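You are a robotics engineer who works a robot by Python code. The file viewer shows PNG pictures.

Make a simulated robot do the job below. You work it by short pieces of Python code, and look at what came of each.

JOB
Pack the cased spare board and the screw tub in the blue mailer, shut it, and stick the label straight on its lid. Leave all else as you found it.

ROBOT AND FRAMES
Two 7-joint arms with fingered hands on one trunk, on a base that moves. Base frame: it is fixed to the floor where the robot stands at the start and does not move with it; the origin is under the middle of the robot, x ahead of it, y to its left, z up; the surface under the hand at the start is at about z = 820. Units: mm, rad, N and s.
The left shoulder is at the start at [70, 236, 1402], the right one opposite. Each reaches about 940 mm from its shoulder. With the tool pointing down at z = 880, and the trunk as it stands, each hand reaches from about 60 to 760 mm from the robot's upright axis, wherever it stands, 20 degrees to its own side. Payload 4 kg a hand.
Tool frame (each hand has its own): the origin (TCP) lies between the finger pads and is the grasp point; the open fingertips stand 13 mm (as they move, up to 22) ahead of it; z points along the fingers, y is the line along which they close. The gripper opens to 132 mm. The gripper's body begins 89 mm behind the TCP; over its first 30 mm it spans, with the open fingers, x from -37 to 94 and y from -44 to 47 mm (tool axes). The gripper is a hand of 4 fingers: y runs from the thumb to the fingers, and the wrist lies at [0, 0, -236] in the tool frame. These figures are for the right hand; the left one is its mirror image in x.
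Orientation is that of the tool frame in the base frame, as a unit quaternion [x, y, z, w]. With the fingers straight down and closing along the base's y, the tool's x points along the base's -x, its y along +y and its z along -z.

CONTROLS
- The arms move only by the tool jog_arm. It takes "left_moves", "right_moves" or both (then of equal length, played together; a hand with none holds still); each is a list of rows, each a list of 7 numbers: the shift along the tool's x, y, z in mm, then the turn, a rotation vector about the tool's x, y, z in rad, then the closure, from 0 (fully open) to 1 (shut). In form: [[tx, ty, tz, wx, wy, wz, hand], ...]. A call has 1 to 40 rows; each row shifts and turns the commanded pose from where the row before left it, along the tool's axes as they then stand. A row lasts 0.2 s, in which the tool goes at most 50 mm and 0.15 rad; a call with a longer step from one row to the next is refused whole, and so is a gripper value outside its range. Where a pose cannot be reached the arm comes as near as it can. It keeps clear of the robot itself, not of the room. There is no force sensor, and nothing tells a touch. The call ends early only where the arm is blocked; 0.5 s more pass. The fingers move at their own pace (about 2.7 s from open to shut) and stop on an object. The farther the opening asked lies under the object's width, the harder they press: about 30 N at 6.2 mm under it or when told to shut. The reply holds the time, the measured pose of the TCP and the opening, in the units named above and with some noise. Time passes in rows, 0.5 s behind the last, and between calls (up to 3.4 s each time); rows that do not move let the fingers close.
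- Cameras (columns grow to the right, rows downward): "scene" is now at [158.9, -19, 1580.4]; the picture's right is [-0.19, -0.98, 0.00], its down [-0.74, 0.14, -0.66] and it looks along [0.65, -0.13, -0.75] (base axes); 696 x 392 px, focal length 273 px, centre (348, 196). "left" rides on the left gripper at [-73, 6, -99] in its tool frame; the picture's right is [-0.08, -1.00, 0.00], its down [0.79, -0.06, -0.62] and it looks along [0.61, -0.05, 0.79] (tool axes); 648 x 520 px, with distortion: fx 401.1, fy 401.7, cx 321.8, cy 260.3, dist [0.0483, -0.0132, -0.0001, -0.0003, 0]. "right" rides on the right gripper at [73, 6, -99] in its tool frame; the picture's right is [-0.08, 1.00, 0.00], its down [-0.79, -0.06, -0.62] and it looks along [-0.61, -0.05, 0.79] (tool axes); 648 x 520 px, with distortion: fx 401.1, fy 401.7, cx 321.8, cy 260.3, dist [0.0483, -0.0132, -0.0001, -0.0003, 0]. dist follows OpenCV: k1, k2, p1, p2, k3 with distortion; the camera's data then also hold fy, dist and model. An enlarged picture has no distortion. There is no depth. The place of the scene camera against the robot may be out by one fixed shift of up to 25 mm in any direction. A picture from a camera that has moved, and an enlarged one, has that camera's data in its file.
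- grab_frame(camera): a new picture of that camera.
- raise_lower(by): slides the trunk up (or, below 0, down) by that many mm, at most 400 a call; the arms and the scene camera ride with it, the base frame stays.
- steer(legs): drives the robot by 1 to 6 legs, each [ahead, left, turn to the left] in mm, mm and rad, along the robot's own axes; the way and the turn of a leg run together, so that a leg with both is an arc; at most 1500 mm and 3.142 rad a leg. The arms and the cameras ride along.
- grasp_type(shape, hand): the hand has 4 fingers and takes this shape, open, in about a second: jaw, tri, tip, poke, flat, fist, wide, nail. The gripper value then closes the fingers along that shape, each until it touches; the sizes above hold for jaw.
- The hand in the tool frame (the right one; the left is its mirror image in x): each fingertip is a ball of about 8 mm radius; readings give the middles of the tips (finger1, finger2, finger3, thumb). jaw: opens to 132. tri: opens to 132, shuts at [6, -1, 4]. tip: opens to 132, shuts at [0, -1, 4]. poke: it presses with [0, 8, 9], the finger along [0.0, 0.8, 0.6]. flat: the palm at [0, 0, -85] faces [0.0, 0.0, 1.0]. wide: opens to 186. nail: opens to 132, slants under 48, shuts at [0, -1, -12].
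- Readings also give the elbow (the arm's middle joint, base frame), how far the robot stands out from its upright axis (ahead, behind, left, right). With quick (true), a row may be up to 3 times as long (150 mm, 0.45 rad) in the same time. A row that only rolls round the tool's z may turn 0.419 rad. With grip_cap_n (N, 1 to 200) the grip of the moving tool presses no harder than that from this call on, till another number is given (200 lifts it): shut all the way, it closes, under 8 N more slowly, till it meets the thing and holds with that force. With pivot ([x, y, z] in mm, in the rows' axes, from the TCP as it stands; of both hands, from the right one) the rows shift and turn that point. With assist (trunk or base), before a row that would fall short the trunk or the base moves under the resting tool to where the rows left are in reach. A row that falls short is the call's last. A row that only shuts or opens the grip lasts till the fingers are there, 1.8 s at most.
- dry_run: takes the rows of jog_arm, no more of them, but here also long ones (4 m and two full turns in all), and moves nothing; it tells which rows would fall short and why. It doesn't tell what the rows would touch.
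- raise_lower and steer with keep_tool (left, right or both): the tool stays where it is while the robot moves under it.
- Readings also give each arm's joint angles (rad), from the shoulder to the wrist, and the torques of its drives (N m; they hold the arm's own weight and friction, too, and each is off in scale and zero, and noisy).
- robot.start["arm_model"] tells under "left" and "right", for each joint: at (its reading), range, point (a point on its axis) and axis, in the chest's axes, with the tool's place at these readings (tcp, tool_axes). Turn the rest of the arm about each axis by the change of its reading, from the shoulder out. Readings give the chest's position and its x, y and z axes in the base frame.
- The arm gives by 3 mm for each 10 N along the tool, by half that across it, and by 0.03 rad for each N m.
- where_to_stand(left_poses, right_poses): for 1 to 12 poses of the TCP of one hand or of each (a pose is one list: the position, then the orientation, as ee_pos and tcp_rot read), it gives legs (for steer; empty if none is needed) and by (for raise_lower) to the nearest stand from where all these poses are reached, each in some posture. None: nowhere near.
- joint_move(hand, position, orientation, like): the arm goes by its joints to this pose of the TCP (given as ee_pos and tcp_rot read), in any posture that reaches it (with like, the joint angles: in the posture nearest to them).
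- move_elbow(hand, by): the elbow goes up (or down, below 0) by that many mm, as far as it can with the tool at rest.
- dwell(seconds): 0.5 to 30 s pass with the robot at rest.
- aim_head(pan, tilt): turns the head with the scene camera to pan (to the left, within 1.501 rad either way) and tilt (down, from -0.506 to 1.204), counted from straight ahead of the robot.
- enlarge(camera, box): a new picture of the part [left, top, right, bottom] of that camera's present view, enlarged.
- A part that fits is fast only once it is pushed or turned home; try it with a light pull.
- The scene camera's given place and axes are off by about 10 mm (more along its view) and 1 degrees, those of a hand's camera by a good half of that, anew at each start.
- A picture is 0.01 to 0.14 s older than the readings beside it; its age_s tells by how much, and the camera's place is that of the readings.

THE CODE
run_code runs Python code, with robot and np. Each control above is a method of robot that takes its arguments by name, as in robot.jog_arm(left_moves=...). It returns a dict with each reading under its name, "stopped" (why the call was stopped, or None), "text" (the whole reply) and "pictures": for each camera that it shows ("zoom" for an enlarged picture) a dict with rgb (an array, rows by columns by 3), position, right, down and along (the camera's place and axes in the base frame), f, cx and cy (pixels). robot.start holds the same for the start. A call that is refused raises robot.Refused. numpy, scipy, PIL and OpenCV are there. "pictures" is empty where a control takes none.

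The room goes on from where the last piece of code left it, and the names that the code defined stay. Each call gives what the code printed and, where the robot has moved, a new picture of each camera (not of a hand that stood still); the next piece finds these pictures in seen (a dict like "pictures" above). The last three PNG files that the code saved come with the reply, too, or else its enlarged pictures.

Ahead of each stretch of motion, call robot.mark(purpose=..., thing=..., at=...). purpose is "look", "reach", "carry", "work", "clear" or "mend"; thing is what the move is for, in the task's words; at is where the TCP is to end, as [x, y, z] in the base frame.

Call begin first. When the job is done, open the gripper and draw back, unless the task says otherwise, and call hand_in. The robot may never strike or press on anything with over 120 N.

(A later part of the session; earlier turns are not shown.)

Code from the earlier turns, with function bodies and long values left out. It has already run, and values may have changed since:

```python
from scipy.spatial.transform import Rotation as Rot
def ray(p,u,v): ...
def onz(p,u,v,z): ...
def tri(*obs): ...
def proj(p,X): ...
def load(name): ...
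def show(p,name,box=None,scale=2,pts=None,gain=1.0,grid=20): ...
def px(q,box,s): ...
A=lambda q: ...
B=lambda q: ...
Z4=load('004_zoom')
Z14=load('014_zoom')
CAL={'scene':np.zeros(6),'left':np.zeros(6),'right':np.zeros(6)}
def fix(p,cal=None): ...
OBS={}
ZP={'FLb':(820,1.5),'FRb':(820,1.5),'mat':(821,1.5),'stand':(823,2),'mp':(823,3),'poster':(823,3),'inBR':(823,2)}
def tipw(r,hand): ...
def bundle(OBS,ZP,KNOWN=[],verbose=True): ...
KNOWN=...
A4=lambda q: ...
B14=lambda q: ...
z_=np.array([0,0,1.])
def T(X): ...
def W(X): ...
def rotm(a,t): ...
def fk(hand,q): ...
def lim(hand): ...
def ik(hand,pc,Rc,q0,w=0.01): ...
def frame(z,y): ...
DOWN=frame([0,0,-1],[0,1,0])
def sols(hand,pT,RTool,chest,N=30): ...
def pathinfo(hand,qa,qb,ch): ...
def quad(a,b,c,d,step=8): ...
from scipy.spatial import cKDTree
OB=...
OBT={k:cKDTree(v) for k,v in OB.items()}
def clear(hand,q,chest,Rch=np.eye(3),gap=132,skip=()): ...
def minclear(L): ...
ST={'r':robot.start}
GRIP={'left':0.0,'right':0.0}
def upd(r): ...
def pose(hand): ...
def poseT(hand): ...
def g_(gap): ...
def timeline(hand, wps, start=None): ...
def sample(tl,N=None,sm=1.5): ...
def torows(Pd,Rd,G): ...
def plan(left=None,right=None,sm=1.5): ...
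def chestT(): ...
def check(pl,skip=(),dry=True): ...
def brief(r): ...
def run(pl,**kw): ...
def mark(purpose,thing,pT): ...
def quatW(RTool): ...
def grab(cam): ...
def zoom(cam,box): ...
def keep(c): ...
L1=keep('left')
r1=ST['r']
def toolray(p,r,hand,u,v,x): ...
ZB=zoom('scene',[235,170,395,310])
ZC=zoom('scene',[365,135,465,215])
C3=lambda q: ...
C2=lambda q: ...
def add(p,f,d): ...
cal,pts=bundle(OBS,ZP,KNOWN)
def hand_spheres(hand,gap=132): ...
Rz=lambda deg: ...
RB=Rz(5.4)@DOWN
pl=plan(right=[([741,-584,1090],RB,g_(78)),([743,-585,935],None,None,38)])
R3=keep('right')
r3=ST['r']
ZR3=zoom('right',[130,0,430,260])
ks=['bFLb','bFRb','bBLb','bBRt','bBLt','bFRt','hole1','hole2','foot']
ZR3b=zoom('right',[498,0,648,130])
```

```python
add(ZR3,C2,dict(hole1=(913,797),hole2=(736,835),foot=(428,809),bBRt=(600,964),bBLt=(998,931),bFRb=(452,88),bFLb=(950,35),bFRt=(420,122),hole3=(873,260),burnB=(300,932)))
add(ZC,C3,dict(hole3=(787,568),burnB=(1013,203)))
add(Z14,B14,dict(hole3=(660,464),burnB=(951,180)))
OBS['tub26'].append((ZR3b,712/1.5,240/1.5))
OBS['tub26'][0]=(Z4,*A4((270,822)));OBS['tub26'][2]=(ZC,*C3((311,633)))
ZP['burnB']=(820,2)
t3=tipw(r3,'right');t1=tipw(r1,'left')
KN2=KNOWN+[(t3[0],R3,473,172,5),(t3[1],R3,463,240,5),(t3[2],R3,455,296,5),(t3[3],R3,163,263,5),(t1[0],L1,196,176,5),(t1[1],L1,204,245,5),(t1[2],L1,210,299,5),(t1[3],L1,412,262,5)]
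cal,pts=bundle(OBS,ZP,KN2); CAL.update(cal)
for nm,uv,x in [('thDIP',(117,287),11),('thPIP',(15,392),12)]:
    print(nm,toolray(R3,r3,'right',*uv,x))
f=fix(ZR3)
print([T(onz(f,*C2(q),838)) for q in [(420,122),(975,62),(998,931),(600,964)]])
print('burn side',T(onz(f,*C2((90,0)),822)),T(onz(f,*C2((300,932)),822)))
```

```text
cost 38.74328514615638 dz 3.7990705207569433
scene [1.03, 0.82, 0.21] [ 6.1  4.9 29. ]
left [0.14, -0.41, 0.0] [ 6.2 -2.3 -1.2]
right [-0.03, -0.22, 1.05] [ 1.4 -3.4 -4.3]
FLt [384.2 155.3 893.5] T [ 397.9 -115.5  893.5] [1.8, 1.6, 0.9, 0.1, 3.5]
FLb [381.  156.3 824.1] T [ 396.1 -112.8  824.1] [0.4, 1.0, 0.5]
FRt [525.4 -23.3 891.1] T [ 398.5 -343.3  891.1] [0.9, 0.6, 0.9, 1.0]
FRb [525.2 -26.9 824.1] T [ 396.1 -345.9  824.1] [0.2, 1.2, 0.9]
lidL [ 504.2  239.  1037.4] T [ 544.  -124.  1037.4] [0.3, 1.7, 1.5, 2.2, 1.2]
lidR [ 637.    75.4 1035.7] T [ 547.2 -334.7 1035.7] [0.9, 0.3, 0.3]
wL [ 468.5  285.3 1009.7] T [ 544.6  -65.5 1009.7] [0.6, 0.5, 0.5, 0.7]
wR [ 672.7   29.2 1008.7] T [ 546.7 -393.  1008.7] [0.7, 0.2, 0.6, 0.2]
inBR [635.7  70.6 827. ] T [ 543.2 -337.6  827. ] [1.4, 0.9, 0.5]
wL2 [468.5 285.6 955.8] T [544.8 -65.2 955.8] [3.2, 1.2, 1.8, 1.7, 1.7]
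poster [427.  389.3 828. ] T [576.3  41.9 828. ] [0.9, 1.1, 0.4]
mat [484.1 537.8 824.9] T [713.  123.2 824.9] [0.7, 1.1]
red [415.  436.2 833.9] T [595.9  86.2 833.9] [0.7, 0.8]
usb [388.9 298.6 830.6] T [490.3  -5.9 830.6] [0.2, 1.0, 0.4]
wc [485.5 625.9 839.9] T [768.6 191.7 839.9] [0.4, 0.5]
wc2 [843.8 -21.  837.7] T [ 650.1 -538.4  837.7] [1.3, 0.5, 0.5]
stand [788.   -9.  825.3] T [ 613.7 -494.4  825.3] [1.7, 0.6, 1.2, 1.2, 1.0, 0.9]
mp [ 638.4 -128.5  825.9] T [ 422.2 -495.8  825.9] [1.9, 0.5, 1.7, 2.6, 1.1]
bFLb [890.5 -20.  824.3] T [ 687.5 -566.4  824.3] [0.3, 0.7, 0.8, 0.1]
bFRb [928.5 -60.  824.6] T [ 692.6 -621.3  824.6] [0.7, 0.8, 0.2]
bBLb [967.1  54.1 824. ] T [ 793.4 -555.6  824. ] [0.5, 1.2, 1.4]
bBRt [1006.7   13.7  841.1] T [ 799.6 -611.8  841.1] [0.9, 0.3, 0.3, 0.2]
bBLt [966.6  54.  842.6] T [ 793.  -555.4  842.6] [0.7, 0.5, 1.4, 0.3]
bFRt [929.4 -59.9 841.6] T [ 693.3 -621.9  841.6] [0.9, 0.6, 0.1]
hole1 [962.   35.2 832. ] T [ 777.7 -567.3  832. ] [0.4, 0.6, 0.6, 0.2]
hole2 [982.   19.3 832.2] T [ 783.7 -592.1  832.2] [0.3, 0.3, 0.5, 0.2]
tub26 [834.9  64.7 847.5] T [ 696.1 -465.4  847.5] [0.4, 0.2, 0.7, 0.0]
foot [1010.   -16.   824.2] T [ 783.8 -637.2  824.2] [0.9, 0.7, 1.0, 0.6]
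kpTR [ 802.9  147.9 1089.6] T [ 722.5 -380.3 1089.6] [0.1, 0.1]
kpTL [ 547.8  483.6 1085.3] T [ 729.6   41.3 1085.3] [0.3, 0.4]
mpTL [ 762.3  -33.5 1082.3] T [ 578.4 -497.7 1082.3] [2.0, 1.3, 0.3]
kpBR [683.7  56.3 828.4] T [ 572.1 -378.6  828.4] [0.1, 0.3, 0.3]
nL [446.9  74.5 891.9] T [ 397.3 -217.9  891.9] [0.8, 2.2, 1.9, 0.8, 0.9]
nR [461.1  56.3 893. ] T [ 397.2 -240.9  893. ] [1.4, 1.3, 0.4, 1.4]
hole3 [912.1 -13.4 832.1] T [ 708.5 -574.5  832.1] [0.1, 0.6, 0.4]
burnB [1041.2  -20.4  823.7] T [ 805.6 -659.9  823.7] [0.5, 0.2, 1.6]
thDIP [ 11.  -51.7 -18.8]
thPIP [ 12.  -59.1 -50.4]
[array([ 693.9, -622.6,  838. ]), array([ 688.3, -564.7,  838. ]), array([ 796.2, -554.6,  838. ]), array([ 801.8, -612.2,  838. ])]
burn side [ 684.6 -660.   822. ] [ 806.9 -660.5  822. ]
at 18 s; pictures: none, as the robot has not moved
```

```python
OB['burn']=np.vstack([quad([679,-660,824],[807,-660,824],[807,-660,918],[679,-660,918],4),quad([679,-660,918],[807,-660,918],[807,-860,918],[679,-860,918])]);OBT['burn']=cKDTree(OB['burn'])
RB=Rz(5.5)@DOWN
pl=plan(right=[([734,-582,900],RB,g_(86),30),([734,-583,855],None,None,28),([734,-583.5,839],None,None,12)])
check(pl,dry=False)
mark("reach","cased spare board",[734,-584,839])
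r=run(pl,grip_cap_n=14)
```

```text
right 6 rows; ik err 0.0 q [1.27, 0.44, -2.01, 0.68, -0.99, 0.24, 0.29] {'guide': 46, 'keypad': 146, 'lid': 196, 'burn': 10, 'wall': 107, 'sign': 101, 'table': 2}
left T [ 549.5  -19.9 1150.1] z [0.0, -0.35, -0.94] y [-1.0, -0.01, -0.0] gap 49.9 q [2.007, 1.094, -1.944, 2.15, -1.155, 0.339, -0.466] elbow [ 343.2  293.5 1466.9]
right T [ 735.9 -585.3  840.1] z [-0.0, 0.0, -1.0] y [-0.1, 1.0, 0.0] gap 83.3 q [1.299, 0.459, -2.037, 0.731, -0.979, 0.243, 0.318] elbow [ 486.  -597.3 1297.6]
stopped None t 19.9 base [231.6, -124.9, 0.677] chest [ 109.8 -236.8 1399.4]
right joints allow a turn about the tool's z of [6.283, -3.665]
at 20 s; pictures: scene, right
```

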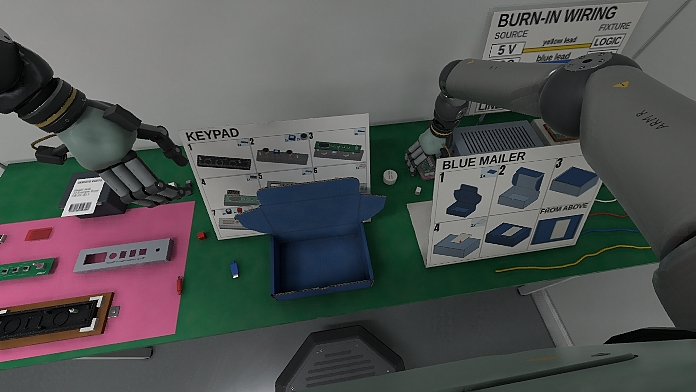

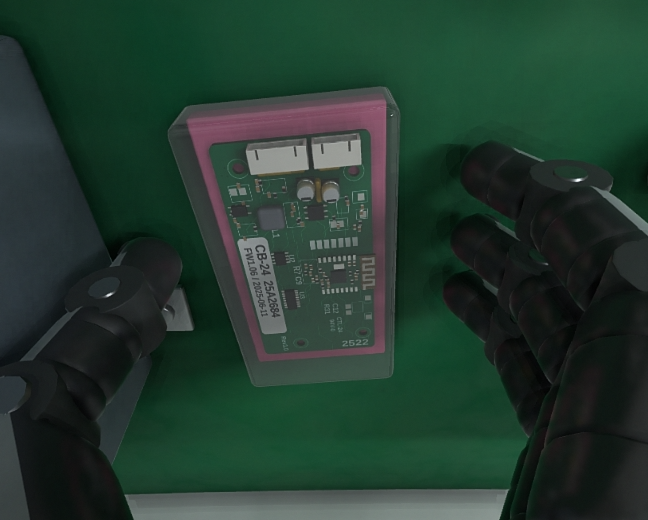

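```python
R4=keep('right');r4=ST['r']
ks=['bFLb','bFRb','bBLb','bBRt','bBLt','bFRt','hole1','hole2','hole3','foot']
show(R4,'a',box=[140,70,440,400],scale=3,gain=1.8,pts=proj(fix(R4),np.array([pts[k] for k in ks])))
print(T(tipw(r4,'right')))
for k,uv in dict(hole1=(363.5,333),hole2=(300.5,343),hole3=(352.5,170.5),foot=(193.5,331)).items():
    X,e=tri((fix(R4),*uv),*[(fix(p),u,v) for p,u,v in OBS[k] if p is ZR3]);print(k,T(X),e,T(pts[k]))
```

```text
[[ 708.6 -537.2  835.5]
 [ 731.6 -535.2  834.6]
 [ 754.1 -533.4  835.3]
 [ 740.5 -636.3  835.5]]
hole1 [ 776.  -567.   834.7] [0.5, 0.5] [ 777.7 -567.3  832. ]
hole2 [ 782.7 -591.6  833.8] [0.4, 0.4] [ 783.7 -592.1  832.2]
hole3 [ 707.6 -574.4  835.7] [0.3, 0.3] [ 708.5 -574.5  832.1]
foot [ 782.5 -635.8  827. ] [0.6, 0.6] [ 783.8 -637.2  824.2]
at 20 s; pictures: a.png
```

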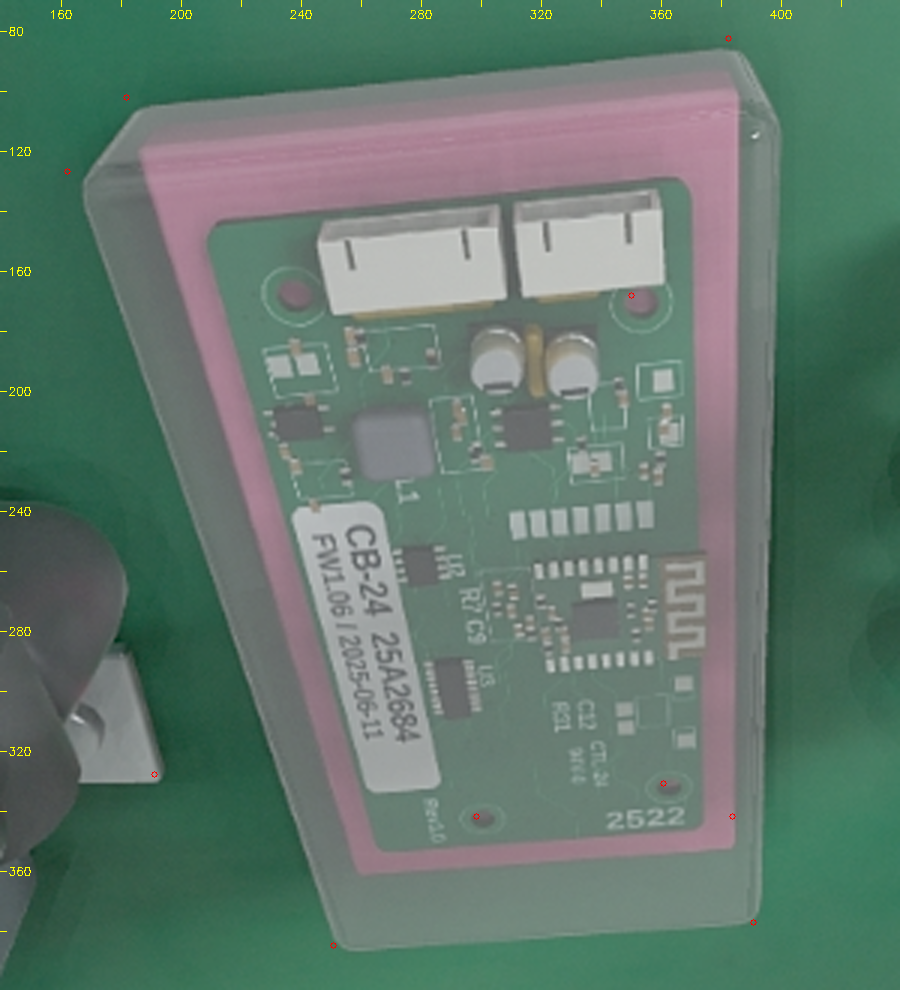

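```python
def grip(hand,gap,**kw):
    g=g_(gap);r=upd(robot.jog_arm(**{hand+'_moves':[[0,0,0,0,0,0,g]]},**kw));GRIP[hand]=g;return r
r=grip('right',44,grip_cap_n=14);print(r['right_finger_gap'],r['right_fingertips'])
pl=plan(right=[([734,-583,880],None,None,22),([730,-570,980],None,None,40),([700,-540,1090],None,None),([640,-465,1135],None,None),([510,-330,1135],DOWN,None),([468,-262,1070],None,None),([468,-258,945],None,None,38)])
check(pl,dry=False)
if 50<r['right_finger_gap']<62:
    mark("carry","cased spare board",[468,-258,945])
    r=run(pl)
```

```text
53.2 [[23.1, 33.2, 5.7], [-0.5, 33.8, 4.7], [-23.2, 33.6, 4.5], [0.4, -38.0, 3.2]]
right 22 rows; ik err 0.0 q [1.49, 0.21, -1.97, 1.97, -1.21, -0.23, 1.74] {'guide': 47, 'keypad': 80, 'lid': 22, 'burn': 7, 'wall': 113, 'sign': 107, 'table': 3}
left T [ 548.9  -19.  1150. ] z [0.0, -0.35, -0.94] y [-1.0, -0.0, -0.0] gap 49.9 q [2.005, 1.091, -1.946, 2.147, -1.154, 0.339, -0.466] elbow [ 342.3  294.  1468.4]
right T [ 468.2 -256.9  945.3] z [0.0, -0.0, -1.0] y [0.0, 1.0, -0.0] gap 52.9 q [1.628, 0.143, -2.122, 1.997, -1.049, -0.168, 1.808] elbow [ 525.1 -491.3 1404.1]
stopped None t 26.9 base [231.6, -124.9, 0.677] chest [ 108.6 -235.7 1399.1]
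right joints allow a turn about the tool's z of [1.222, -4.887]
at 27 s; pictures: scene, right
```

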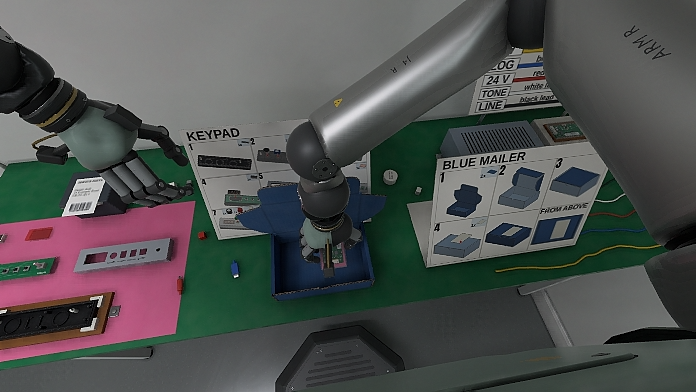

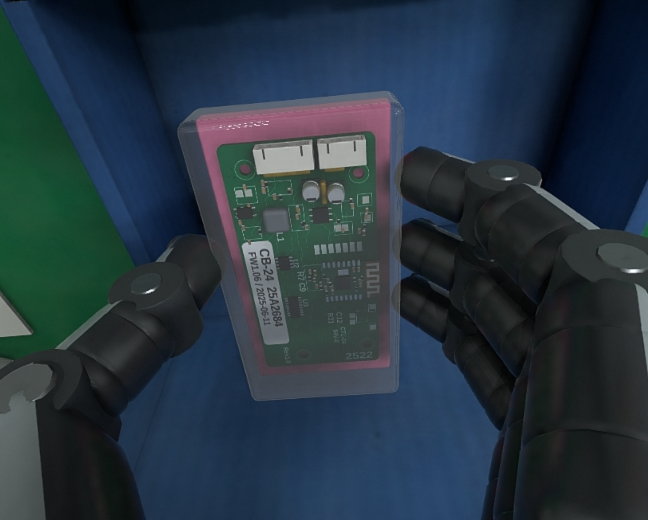

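```python
R5=keep('right');r5=ST['r'];f=fix(R5)
print('right wall inner top',T(onz(f,40,0,892)),T(onz(f,150,258,892)),'outer',T(onz(f,0,8,892)),T(onz(f,130,262,892)))
print('right floor edge',T(onz(f,137,32,827)),T(onz(f,180,165,827)),'left floor edge',T(onz(f,598,5,827)),T(onz(f,552,158,827)))
print('left wall inner top',T(onz(f,647,188,892)),T(onz(f,629,228,892)))
print('back floor edge',T(onz(f,200,290,827)))
from scipy.optimize import least_squares
def pnp(p,r,hand,Xs,uvs):
    Xs=np.array(Xs);c=Xs.mean(0);fp=fix(p)
    def res(x): return np.concatenate([(proj(fp,(Xs-c)@Rot.from_rotvec(x[:3]).as_matrix().T+x[3:])-uvs).ravel(),x[:2]*10])
    s=least_squares(res,np.concatenate([[0,0,0],r[hand+'_ee_pos']]));Y=(Xs-c)@Rot.from_rotvec(s.x[:3]).as_matrix().T+s.x[3:]
    Rm=Rot.from_quat(r[hand+'_tcp_rot']).as_matrix();return (Y-r[hand+'_ee_pos'])@Rm,s.cost
Xs=[pts[k] for k in ('hole1','hole2','hole3')]+[W([703.5,-611,832.1])]
print(pnp(R4,r4,'right',Xs[:3],np.array([(363.5,333),(300.5,343),(352.5,170.5)])))
print(pnp(R5,r5,'right',Xs[:3],np.array([(368,344.5),(303.5,355),(358.5,172)])))
zq=zoom('scene',[255,170,395,310]);show(zq,'a',box=[130,0,570,392],scale=2.5,gain=1.7)
```

```text
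right wall inner top [ 397.5 -337.7  892. ] [ 501.  -341.5  892. ] outer [ 398.5 -351.4  892. ] [ 502.4 -351.9  892. ]
right floor edge [ 416.4 -337.3  827. ] [ 483.4 -338.9  827. ] left floor edge [ 427.5 -123.7  827. ] [ 501.3 -124.8  827. ]
left wall inner top [ 486.5 -118.6  892. ] [ 506.9 -118.5  892. ]
back floor edge [ 580.3 -355.5  827. ]
(array([[-42.8,  14.9,   6.3],
       [-46.5, -10.4,   6.6],
       [ 26.9,  13.9,   5. ]]), np.float64(0.03727700841012142))
(array([[-42.3,  15.2,  -1.1],
       [-45.9, -10.1,  -1.1],
       [ 27.2,  14.5,   2.5]]), np.float64(0.21185939253400332))
at 27 s; pictures: a.png
```

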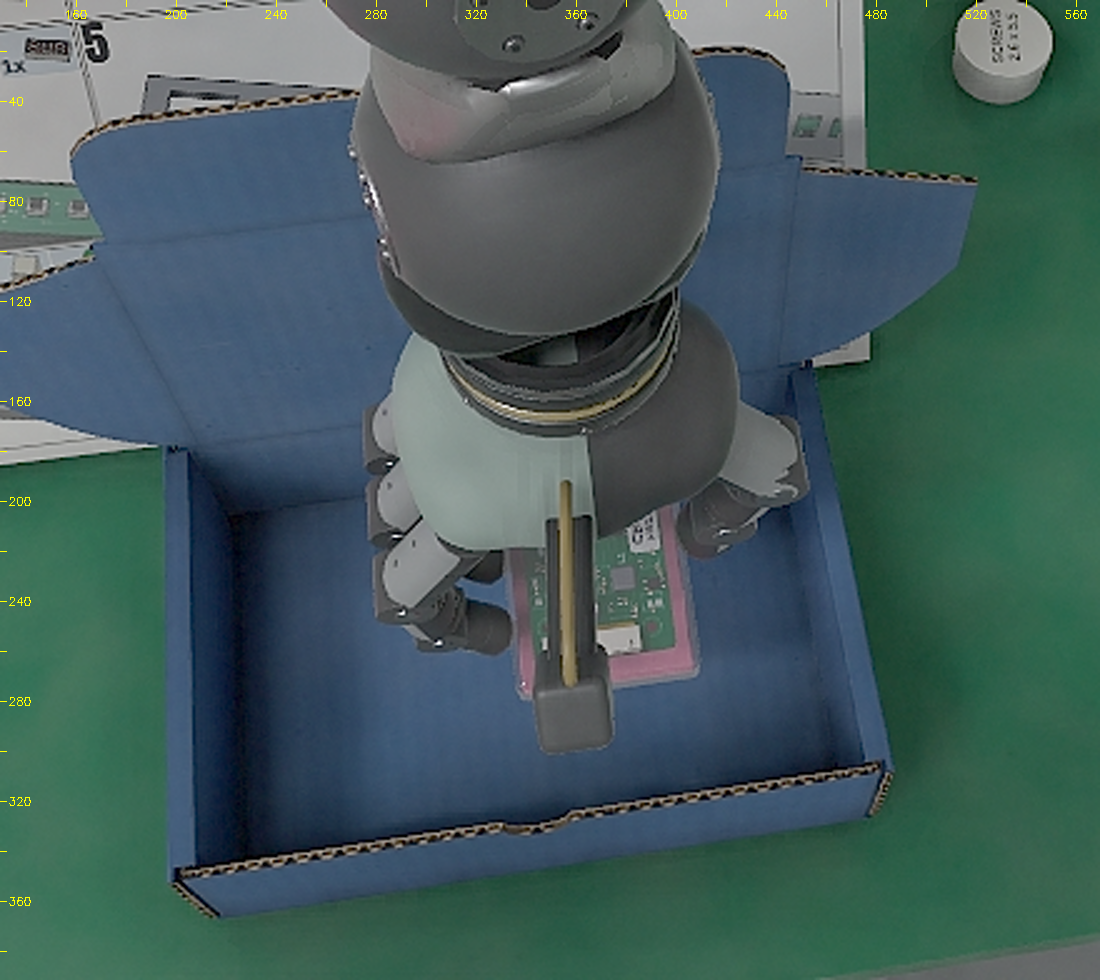

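```python
mark("carry","cased spare board",[469,-258,841.5])
pl=plan(right=[([469,-258,862],DOWN,None,32),([469,-258,841.5],None,None,13)])
r=run(pl)
mark("clear","cased spare board",[469,-258,841.5])
r=grip('right',70);print(r['right_finger_gap'])
R6=dict(r['pictures']['right']) if r['pictures'] else None
RN=frame([0,0,-1],[-1,0,0])
pl=plan(right=[([467,-258,900],None,None,30),([458,-265,1040],Rz(10)@DOWN,None),([490,-330,1130],Rz(40)@DOWN,None),([620,-440,1135],Rz(75)@DOWN,None),([690,-468,1090],RN,None),([706.5,-464.5,990],None,None),([706.5,-464,865],None,None,38),([706.5,-464,841],None,None,14)])
check(pl)
```

```text
left T [ 548.7  -19.1 1149.8] z [0.0, -0.35, -0.94] y [-1.0, -0.0, -0.0] gap 49.9 q [2.002, 1.091, -1.948, 2.147, -1.15, 0.333, -0.468] elbow [ 343.   295.1 1467.7]
right T [ 469.9 -255.8  842.1] z [-0.0, -0.0, -1.0] y [0.0, 1.0, -0.0] gap 52.9 q [1.386, 0.113, -2.201, 1.747, -0.955, -0.291, 1.614] elbow [ 514.8 -485.9 1319.1]
stopped None t 28.3 base [231.6, -124.9, 0.677] chest [ 108.9 -236.9 1401.3]
right joints allow a turn about the tool's z of [1.571, -4.712]
70.2
right 26 rows; ik err 0.0 q [1.45, 0.32, -2.35, 1.07, -0.77, 0.25, -0.66] {'guide': 41, 'keypad': 26, 'lid': 19, 'burn': 104, 'wall': 131, 'sign': 197, 'table': 4}
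every row is in reach
right fingertips at the last pose, as now bent (base frame): [[821.0, 27.0, 835.0], [807.0, 45.0, 835.0], [794.0, 63.0, 835.0], [877.0, 100.0, 836.0]]
at 30 s; pictures: scene, right
```

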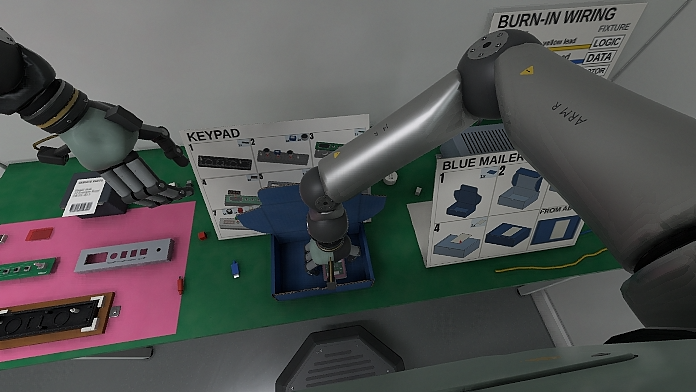

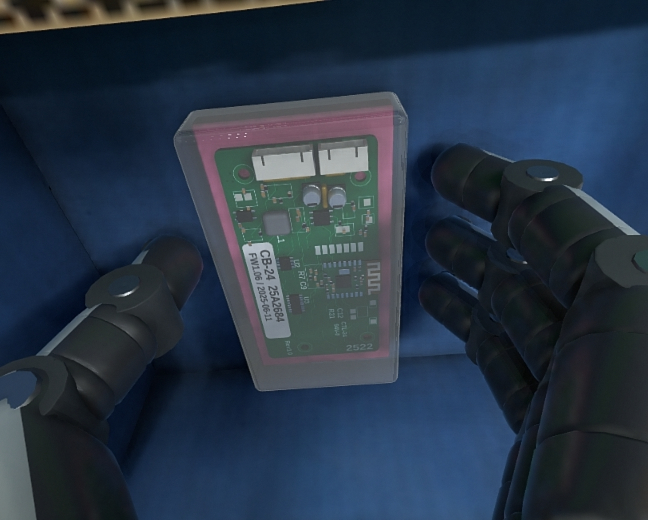

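```python
R6=keep('right');r6=ST['r']
mark("reach","screw tub",[706.5,-464,841])
r=run(pl)
```

```text
left T [ 548.9  -19.4 1150.1] z [0.0, -0.35, -0.94] y [-1.0, -0.0, -0.0] gap 49.9 q [1.995, 1.093, -1.951, 2.149, -1.145, 0.325, -0.471] elbow [ 341.1  296.6 1472. ]
right T [ 706.1 -465.8  841.1] z [-0.0, 0.0, -1.0] y [-1.0, 0.0, 0.0] gap 69.8 q [1.395, 0.375, -2.201, 1.068, -0.871, 0.161, -0.754] elbow [ 500.4 -573.5 1330.9]
stopped None t 35.3 base [231.6, -124.9, 0.677] chest [ 108.1 -236.9 1406.5]
right joints allow a turn about the tool's z of [6.283, -2.443]
at 35 s; pictures: scene, right
```

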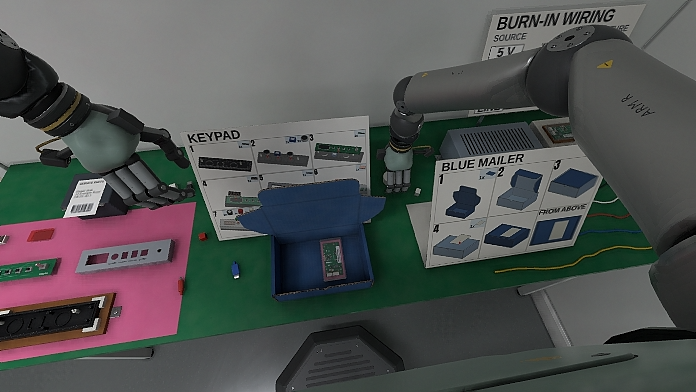

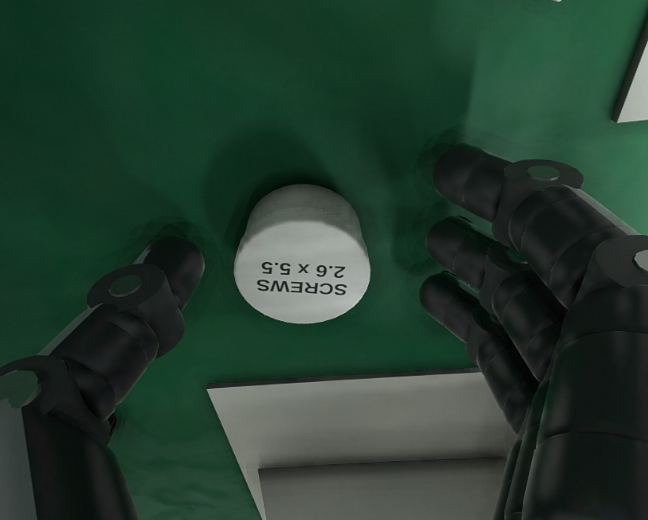

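```python
R7=keep('right');r7=ST['r'];f=fix(R7)
c=[T(onz(f,*q,847.5)) for q in [(234,272),(371,268),(300,221),(304,324)]];print(c,np.mean(c,0))
f6=fix(R6)
print('front wall top',T(onz(f6,10,33,892)),T(onz(f6,320,3,892)),'back floor edge',T(onz(f6,230,367,828)),T(onz(f6,460,354,828)))
r=grip('right',28,grip_cap_n=10);print(r['right_finger_gap'],r['right_fingertips'])
pl=plan(right=[([706,-465,880],None,None,22),([704,-467,990],None,None,40),([680,-462,1095],None,None),([610,-410,1138],None,None),([490,-250,1138],None,None),([468,-188,1070],None,None),([471,-180,935],None,None,38)])
check(pl,dry=False)
print(clear('left',np.array(r['left_joint angles']),*chestT(),50))
```

```text
[array([ 730.9, -468.2,  847.5]), array([ 689. , -465.4,  847.5]), array([ 708.4, -484.4,  847.5]), array([ 712.5, -442.9,  847.5])] [ 710.2 -465.2  847.5]
front wall top [ 396.3 -282.4  892. ] [ 396.4 -249.4  892. ] back floor edge [ 536.9 -304.1  828. ] [ 538.4 -201.7  828. ]
33.9 [[23.7, 18.5, 4.1], [-0.4, 28.3, 4.8], [-23.6, 20.6, 4.0], [-0.3, -26.3, 3.0]]
right 22 rows; ik err 0.0 q [1.54, -0.05, -2.07, 1.76, -1.08, -0.11, 0.23] {'guide': 44, 'keypad': 27, 'lid': 9, 'burn': 102, 'wall': 132, 'sign': 196, 'table': 4}
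{'guide': 457, 'keypad': 155, 'lid': 100, 'burn': 673, 'wall': 295, 'sign': 740, 'table': 309}
at 37 s; pictures: scene, right
```

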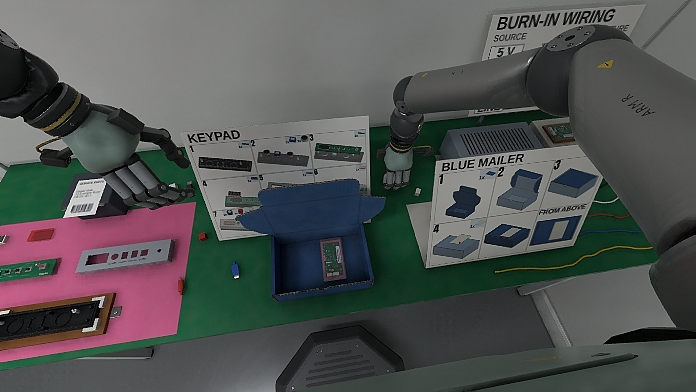

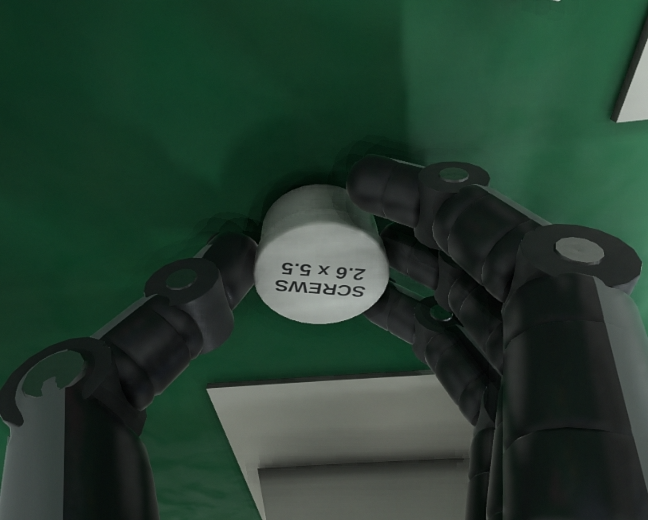

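```python
pl=plan(right=[([706,-465,880],None,None,22),([704,-467,990],None,None,40),([680,-462,1095],None,None),([610,-410,1138],None,None),([485,-255,1138],None,None),([462,-192,1080],None,None),([468,-182,935],None,None,38)])
mark("carry","screw tub",[468,-182,935])
r=run(pl)
```

```text
left T [ 548.8  -19.2 1150.1] z [0.0, -0.35, -0.94] y [-1.0, -0.0, -0.0] gap 49.9 q [1.993, 1.089, -1.951, 2.147, -1.143, 0.323, -0.469] elbow [ 343.6  294.7 1470.3]
right T [ 466.9 -182.4  933.1] z [0.0, 0.0, -1.0] y [-1.0, 0.0, 0.0] gap 32.9 q [1.587, -0.07, -2.115, 1.799, -1.031, -0.106, 0.276] elbow [ 522.1 -418.8 1394.9]
stopped None t 41.9 base [231.6, -124.9, 0.677] chest [ 107.9 -236.4 1407. ]
right joints allow a turn about the tool's z of [2.793, -2.967]
at 42 s; pictures: scene, right
```

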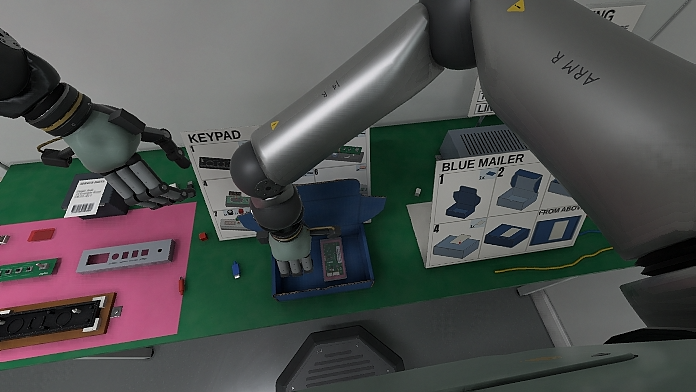

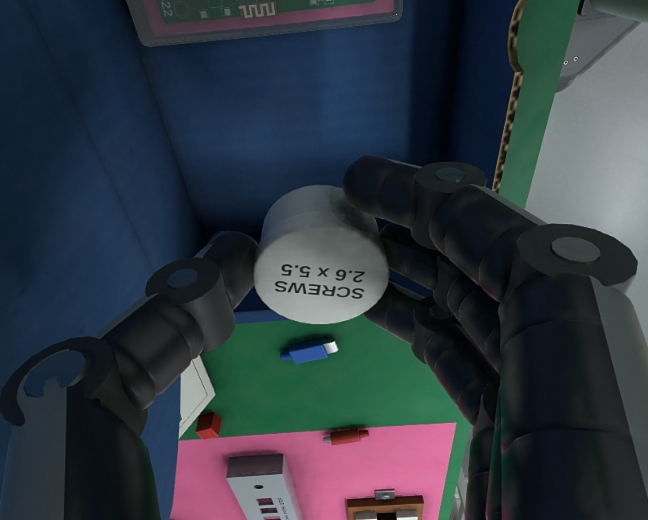

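```python
R8=keep('right');r8=ST['r'];f=fix(R8)
print('front wall top',[T(onz(f,*q,892)) for q in [(519,73),(496,190)]])
print('hinge crease',[T(onz(f,*q,892)) for q in [(22,20),(140,230)]])
print('back floor',[T(onz(f,*q,828)) for q in [(143,60),(200,225)]],'front floor',[T(onz(f,*q,828)) for q in [(463,10),(449,155)]])
print('board',[T(onz(f,*q,846)) for q in [(143,45),(402,20)]])
print('nL',proj(f,pts['nL']),'usb',proj(f,pts['usb']),'poster',proj(f,pts['poster']))
for nm,uv,x in [('thDIP',(180,278),11),('thPIP',(48,375),12),('f1DIP',(450,173),33),('f1PIP',(575,249),33)]:
    print(nm,toolray(R8,r8,'right',*uv,x))
show(R8,'a',gain=2.0,scale=2)
```

```text
front wall top [array([ 396.6, -220.3,  892. ]), array([ 396.4, -177.7,  892. ])]
hinge crease [array([ 547.7, -249.4,  892. ]), array([ 542. , -173.8,  892. ])]
back floor [array([ 542.8, -224.9,  828. ]), array([ 542.9, -134.5,  828. ])] front floor [array([ 398.1, -230.4,  828. ]), array([ 397. , -164.4,  828. ])]
board [array([ 533.3, -233.5,  846. ]), array([ 427.2, -232.3,  846. ])]
nL [[515.   81.2]] usb [[310.6 357.2]] poster [[219.1 396.8]]
thDIP [ 11.  -36.  -17.2]
thPIP [ 12.  -55.4 -47.1]
f1DIP [ 33.   35.1 -13.1]
f1PIP [ 33.   47.9 -45. ]
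at 42 s; pictures: a.png
```

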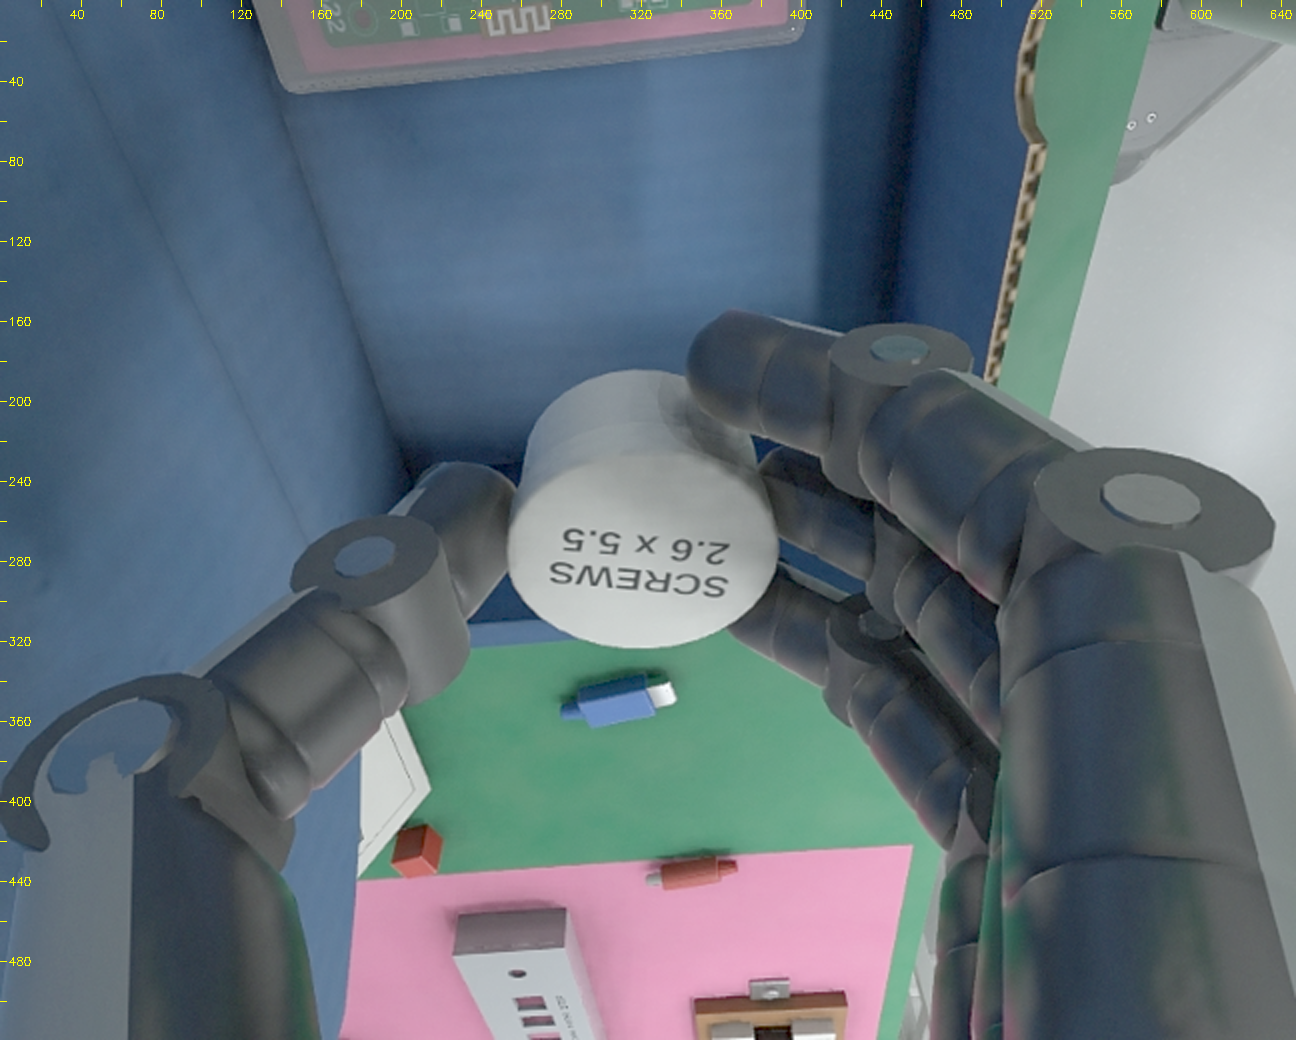

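```python
mark("carry","screw tub",[468,-183,845])
r=run(plan(right=[([468,-183,866],RN,None,30),([468,-183,845],None,None,13)]))
mark("clear","screw tub",[468,-183,845])
r=grip('right',54);print(r['right_finger_gap'],r['right_fingertips'])
```

```text
left T [ 548.8  -18.7 1150. ] z [0.0, -0.35, -0.94] y [-1.0, -0.0, -0.0] gap 49.9 q [1.993, 1.091, -1.951, 2.147, -1.143, 0.325, -0.469] elbow [ 343.6  294.7 1470.3]
right T [ 467.5 -180.7  847.6] z [0.0, 0.0, -1.0] y [-1.0, 0.0, 0.0] gap 32.8 q [1.382, -0.099, -2.196, 1.59, -0.965, -0.202, 0.127] elbow [ 509.  -410.6 1322.8]
stopped None t 43.5 base [231.6, -124.9, 0.677] chest [ 108.3 -234.9 1406.1]
right joints allow a turn about the tool's z of [3.142, -3.316]
53.4 [[22.9, 33.7, 5.2], [0.6, 35.1, 5.3], [-22.6, 35.4, 5.1], [-0.1, -35.4, 3.2]]
at 45 s; pictures: scene, right
```

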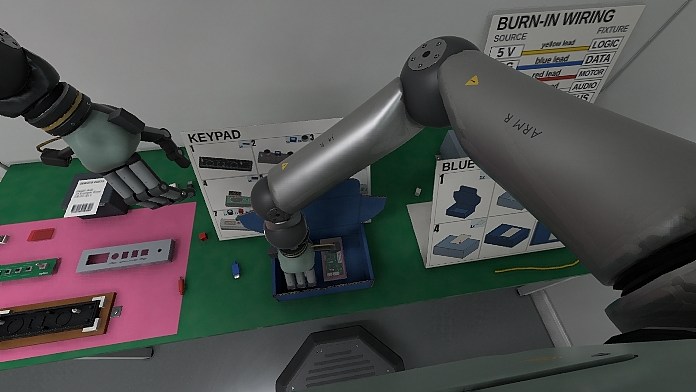

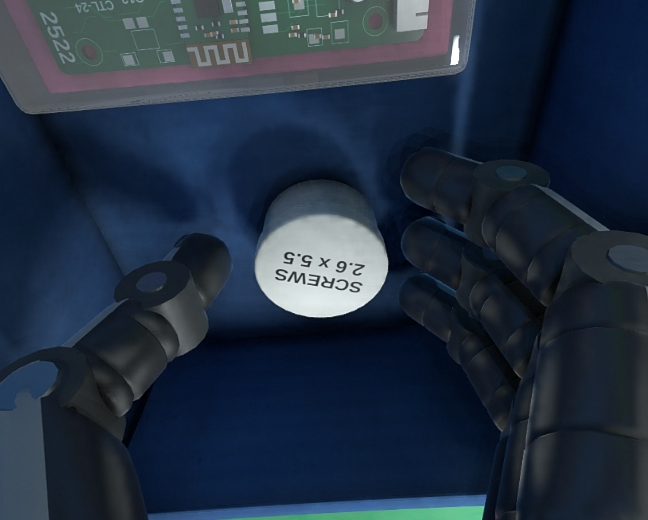

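```python
add(R8,lambda q:q,dict(nL=(519,72),usb=(308,353),poster=(215,394.5),red=(208,430)))
add(R4,lambda q:q,dict(hole1=(363.5,333),hole2=(300.5,343),hole3=(352.5,170.5),foot=(193.5,331)))
add(R6,lambda q:q,dict(h1b=(364,338),h3b=(359.5,176.5)))
R9=keep('right');r9=ST['r']
add(R9,lambda q:q,dict(h1b=(89,51),h3b=(375,20)))
OBS['h1b'].append((R8,182,11))
OBS['tubS']=[(R7,303,278),(ZR3b,733/1.5,418/1.5),(ZC,*C3((291,592)))]
cal,pts=bundle(OBS,ZP,KN2,verbose=True); CAL.update(cal)
def onplane(p,u,v,P0,N):
    o,d=ray(fix(p),u,v);o=T(o);d=T(d);return o+d*((np.array(P0)-o)@N)/(d@N)
Nl=np.array([1,0.008,0]);P0=[544,-230,950]
for k,q in dict(crLb=(316,533),crLt=(200,315),crRb=(1016,440),crRt=(1036,207),flapL=(207,296),flapR=(1022,195),topL=(260,148),topR=(950,68),wR=(1251,221),wR2=(1228,320),wRa=(1130,391),wRb=(1060,428),wRroot=(1040,208)).items():
    print(k,onplane(ZB,*C3(q),P0,Nl))
```

```text
cost 65.08644072161334 dz 3.7681924035768826
scene [1.11, 0.77, 0.14] [ 6.2  5.7 28.5]
left [0.18, -0.34, 0.03] [ 5.8 -2.3 -1.6]
right [-0.27, -0.26, 0.89] [ 2.2 -3.7 -2.8]
FLt [383.9 155.6 893.4] T [ 397.9 -115.1  893.4] [1.8, 1.3, 1.0, 0.0, 3.8]
FLb [380.8 156.6 824.1] T [ 396.1 -112.4  824.1] [0.3, 1.1, 0.7]
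FRt [525.6 -22.9 891. ] T [ 398.8 -343.   891. ] [0.8, 0.8, 0.6, 0.9]
FRb [525.3 -26.4 824.1] T [ 396.5 -345.6  824.1] [0.2, 1.3, 0.9]
lidL [ 504.   239.1 1037.3] T [ 543.9 -123.7 1037.3] [0.3, 2.0, 1.9, 2.6, 1.0]
lidR [ 636.6   75.8 1036.1] T [ 547.1 -334.1 1036.1] [0.9, 0.5, 0.2]
wL [ 468.3  285.5 1009.6] T [ 544.6  -65.2 1009.6] [1.1, 0.7, 0.8, 1.0]
wR [ 672.4   29.7 1008.9] T [ 546.8 -392.5 1008.9] [0.6, 0.5, 0.5, 0.3]
inBR [635.8  71.3 827. ] T [ 543.7 -337.2  827. ] [1.4, 1.0, 0.4]
wL2 [468.3 285.8 955.5] T [544.7 -65.  955.5] [3.5, 0.9, 1.9, 2.3, 1.8]
poster [427.2 389.7 827.6] T [576.7  42.1 827.6] [1.8, 0.8, 1.0, 2.6]
mat [483.6 538.3 824.9] T [713.  124.  824.9] [0.9, 1.3]
red [414.6 436.8 833.5] T [595.9  86.9 833.5] [0.9, 1.2, 0.1]
usb [389.  298.9 829.4] T [490.6  -5.7 829.4] [0.9, 0.7, 1.1, 2.4]
wc [485.2 627.3 838.9] T [769.2 192.9 838.9] [0.7, 0.9]
wc2 [844.1 -20.1 837.9] T [ 650.9 -537.8  837.9] [1.1, 0.6, 0.2]
stand [788.2  -8.2 825.5] T [ 614.4 -493.8  825.5] [1.7, 0.5, 1.3, 0.9, 1.4, 1.0]
mp [ 639.4 -128.2  825.5] T [ 423.2 -496.2  825.5] [2.3, 0.4, 1.5, 2.4, 0.6]
bFLb [891.4 -18.9 824.1] T [ 688.9 -566.1  824.1] [0.1, 0.9, 0.2, 0.2]
bFRb [929.3 -58.7 824.6] T [ 694.  -620.8  824.6] [1.1, 1.0, 0.6]
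bBLb [967.7  55.2 824. ] T [ 794.6 -555.1  824. ] [0.4, 1.1, 1.2]
bBRt [1006.8   14.8  841.6] T [ 800.4 -610.9  841.6] [0.8, 0.6, 0.4, 0.1]
bBLt [967.1  55.  842.6] T [ 794.  -554.8  842.6] [0.4, 0.4, 1.3, 0.2]
bFRt [930.1 -58.6 841.7] T [ 694.7 -621.2  841.7] [1.5, 0.3, 0.3]
hole1 [962.1  36.2 832.6] T [ 778.4 -566.5  832.6] [0.4, 0.8, 0.5, 1.2, 2.4]
hole2 [982.1  20.5 832.6] T [ 784.5 -591.2  832.6] [0.6, 0.3, 0.4, 0.8, 2.1]
tub26 [835.8  65.5 846.7] T [ 697.3 -465.4  846.7] [0.4, 0.5, 0.8, 0.2]
foot [1009.6  -14.6  825.6] T [ 784.3 -635.8  825.6] [1.3, 1.0, 1.2, 0.6, 2.9]
kpTR [ 801.2  148.5 1091. ] T [ 721.4 -378.8 1091. ] [0.1, 0.1]
kpTL [ 546.1  483.1 1086.5] T [ 727.9   42.  1086.5] [0.2, 0.3]
mpTL [ 762.2  -33.  1082.6] T [ 578.5 -497.2 1082.6] [2.0, 1.3, 0.2]
kpBR [683.8  56.9 828.2] T [ 572.5 -378.2  828.2] [0.2, 0.4, 0.6]
nL [446.9  73.1 890.4] T [ 396.4 -218.9  890.4] [1.4, 1.6, 2.6, 3.1, 2.4, 1.8]
nR [461.1  56.6 892.8] T [ 397.4 -240.7  892.8] [1.5, 1.5, 0.4, 1.4]
hole3 [912.6 -12.2 832.3] T [ 709.7 -573.9  832.3] [1.0, 0.9, 0.4, 2.2]
burnB [1041.5  -19.1  824.1] T [ 806.7 -659.   824.1] [0.7, 0.3, 1.6]
h1b [555.8 129.9 834.3] T [ 517.1 -241.6  834.3] [3.3, 1.0, 2.9]
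h3b [500.8  86.5 832.6] T [ 447.1 -241.8  832.6] [0.9, 0.6]
tubS [841.1  76.  848.6] T [ 708.  -460.4  848.6] [10.4, 0.7, 4.1]
crLb [ 543.1 -122.2  896.4]
crLt [ 543.1 -123.6 1032.3]
crRb [ 544.8 -333.5  893.4]
crRt [ 544.8 -332.8 1032. ]
flapL [ 543.2 -127.5 1041. ]
flapR [ 544.8 -328.8 1038.8]
topL [ 543.4 -154.6 1101.5]
topR [ 544.6 -309.4 1099.3]
wR [ 545.3 -391.7 1010.1]
wR2 [ 545.3 -392.4  954.6]
wRa [ 545.1 -367.1  916.8]
wRb [ 544.9 -347.   897.6]
wRroot [ 544.8 -333.8 1031.2]
at 45 s; pictures: none, as the robot has not moved
```

```python
OB['lid']=np.vstack([quad([544,-124,895],[546,-333,895],[546,-333,1040],[544,-124,1040],5),quad([544,-128,1040],[546,-329,1040],[546,-329,1100],[544,-128,1100],5)]);OBT['lid']=cKDTree(OB['lid'])
OB['wings']=np.vstack([quad([544,-124,900],[544,-65,955],[544,-65,1010],[544,-124,1032],4),quad([546,-333,900],[546,-392,955],[546,-392,1010],[546,-333,1032],4)]);OBT['wings']=cKDTree(OB['wings'])
CR={'left':np.array([544.5,-123.5,0]),'right':np.array([546.3,-333.3,0])};SG={'left':1,'right':-1}
def wingpose(h,beta,yaw=None,alpha=6,w=47,z=997,back=0):
    yaw=beta if yaw is None else yaw;s=SG[h]
    e=lambda b:np.array([-np.sin(np.radians(b)),s*np.cos(np.radians(b)),0]);m=lambda b:np.array([-np.cos(np.radians(b)),-s*np.sin(np.radians(b)),0])
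    a=np.radians(alpha);zt=-z_*np.cos(a)-e(yaw)*np.sin(a)
    return CR[h]+w*e(beta)+[0,0,z]-(4.5+back)*zt,frame(zt,m(yaw))
pr,Rr=wingpose('right',0);pL,RLw=wingpose('left',0)
pl=plan(right=[([467,-183,900],None,None,28),([462,-200,965],None,None),([470,-340,1045],Rr,g_(42)),([505,-386,1062],None,None),(wingpose('right',0,back=58)[0],None,None,35),(pr,None,None,22)],
        left=[([546,-50,1110],RLw,g_(42),12),(wingpose('left',0,back=58)[0],None,None,10),(pL,None,None,12)])
check(pl)
def foldway(h,betas):
    return [(*wingpose(h,b,yaw=b*108/115,alpha=6+14*min(1,b/90)),None,30,0.11) for b in betas]
c,Rc=chestT()
for h in ('left','right'):
    q=np.array(ST['r'][h+'_joint angles'])
    for b in (0,30,60,90,115):
        p,Rm=foldway(h,[b])[0][:2];q,e=ik(h,Rc.T@(p-c),Rc.T@Rm,q)
        print(h,b,p,round(e,1),np.round(q,2).tolist(),'wrist',fk(h,q)[2][5]+c,'j5',fk(h,q)[2][4]+c,clear(h,q,c,Rc,6,('wings','wall','sign','burn')))
```

```text
left 17 rows; ik err 0.0 q [1.71, 0.68, -2.07, 2.02, -1.05, -0.05, -0.28] {'guide': 383, 'keypad': 79, 'lid': 21, 'burn': 581, 'wall': 290, 'sign': 676, 'wings': 20, 'table': 162}
right 17 rows; ik err 0.0 q [1.74, 0.64, -2.12, 2.03, -1.0, -0.04, -0.23] {'guide': 33, 'keypad': 62, 'lid': 10, 'burn': 278, 'wall': 292, 'sign': 375, 'wings': 20, 'table': 11}
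every row is in reach
left fingertips at the last pose, as now bent (base frame): [[436.0, 274.0, 994.0], [450.0, 256.0, 997.0], [465.0, 238.0, 999.0], [503.0, 298.0, 999.0]]
every row is in reach
right fingertips at the last pose, as now bent (base frame): [[653.0, 0.0, 992.0], [638.0, 17.0, 994.0], [624.0, 35.0, 996.0], [693.0, 61.0, 996.0]]
left 0 [ 544.5  -76.  1001.5] 0.0 [1.7, 0.68, -2.05, 2.02, -1.06, -0.05, -0.29] wrist [ 546.7  -55.  1238.2] j5 [ 550.7  -45.8 1316.1] {'guide': 383, 'keypad': 80, 'lid': 18, 'table': 162}
left 30 [ 520.6  -82.1 1001.4] 0.0 [1.65, 0.78, -2.02, 2.17, -1.02, -0.22, 0.23] wrist [ 502.3  -46.7 1235.3] j5 [ 512.   -29.9 1311.3] {'guide': 371, 'keypad': 110, 'lid': 18, 'table': 160}
left 60 [ 502.8  -99.3 1001.3] 0.0 [1.6, 0.74, -2.01, 2.3, -1.06, -0.47, 0.85] wrist [ 453.   -67.4 1230.6] j5 [ 471.7  -52.4 1305.4] {'guide': 342, 'keypad': 130, 'lid': 19, 'table': 158}
left 90 [ 496.  -123.4 1001.2] 0.0 [1.58, 0.46, -2.02, 2.33, -1.29, -0.63, 1.73] wrist [ 417.3 -118.  1224.5] j5 [ 437.7 -127.7 1299.7] {'guide': 312, 'keypad': 129, 'lid': 17, 'table': 157}
left 115 [ 500.4 -143.8 1001.2] 0.0 [1.61, 0.23, -2.01, 2.21, -1.44, -0.49, 2.32] wrist [ 424.8 -171.2 1224.5] j5 [ 434.1 -195.  1298.7] {'guide': 284, 'keypad': 122, 'lid': 9, 'table': 157}
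right 0 [ 546.3 -380.8 1001.5] 0.0 [1.79, 0.61, -2.19, 2.03, -0.95, -0.02, -0.21] wrist [ 545.3 -409.1 1237.6] j5 [ 546.6 -417.8 1315.7] {'guide': 33, 'keypad': 71, 'lid': 18, 'table': 162}
right 30 [ 522.4 -374.7 1001.4] 0.0 [1.75, 0.7, -2.16, 2.18, -0.92, -0.2, 0.3] wrist [ 500.7 -416.5 1234.6] j5 [ 509.  -432.4 1311.1] {'guide': 77, 'keypad': 104, 'lid': 18, 'table': 160}
right 60 [ 504.6 -357.5 1001.3] 0.0 [1.7, 0.65, -2.13, 2.3, -0.97, -0.45, 0.93] wrist [ 451.8 -394.9 1230.1] j5 [ 469.4 -407.8 1305.5] {'guide': 80, 'keypad': 124, 'lid': 19, 'table': 158}
right 90 [ 497.8 -333.4 1001.2] 0.0 [1.67, 0.38, -2.11, 2.32, -1.2, -0.6, 1.8] wrist [ 417.1 -343.7 1224.1] j5 [ 434.4 -332.  1299.8] {'guide': 112, 'keypad': 124, 'lid': 17, 'table': 157}
right 115 [ 502.2 -313.  1001.2] 0.0 [1.66, 0.17, -2.06, 2.19, -1.38, -0.46, 2.36] wrist [ 425.6 -290.6 1224.3] j5 [ 431.9 -267.1 1298.9] {'guide': 144, 'keypad': 117, 'lid': 8, 'table': 157}
at 45 s; pictures: scene
```

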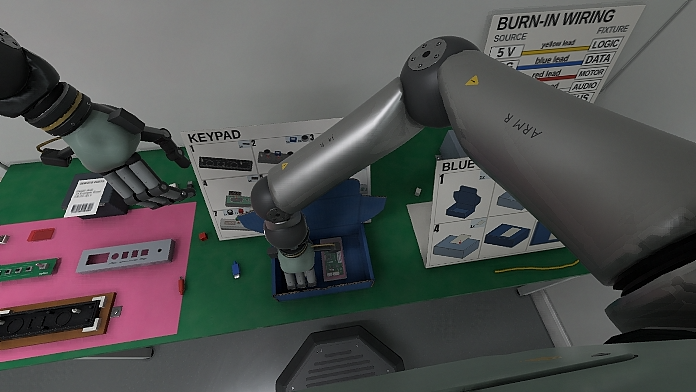

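```python
mark("reach","blue mailer",pr)
r=run(pl)
```

```text
left T [ 544.7  -77.3 1002.7] z [-0.0, -0.11, -0.99] y [-1.0, -0.0, 0.0] gap 41.9 q [1.712, 0.688, -2.061, 2.042, -1.059, -0.052, -0.272] elbow [ 454.8  199.7 1432.8]
right T [ 546.2 -382.   998.5] z [-0.0, 0.11, -0.99] y [-1.0, -0.01, 0.0] gap 42.9 q [1.737, 0.648, -2.107, 2.042, -1.019, -0.049, -0.232] elbow [ 469.1 -658.2 1440.8]
stopped None t 49.6 base [231.6, -124.9, 0.677] chest [ 108.6 -237.4 1404.7]
left joints allow a turn about the tool's z of [2.793, -3.316]
right joints allow a turn about the tool's z of [3.316, -2.793]
at 50 s; pictures: scene, right, left
```

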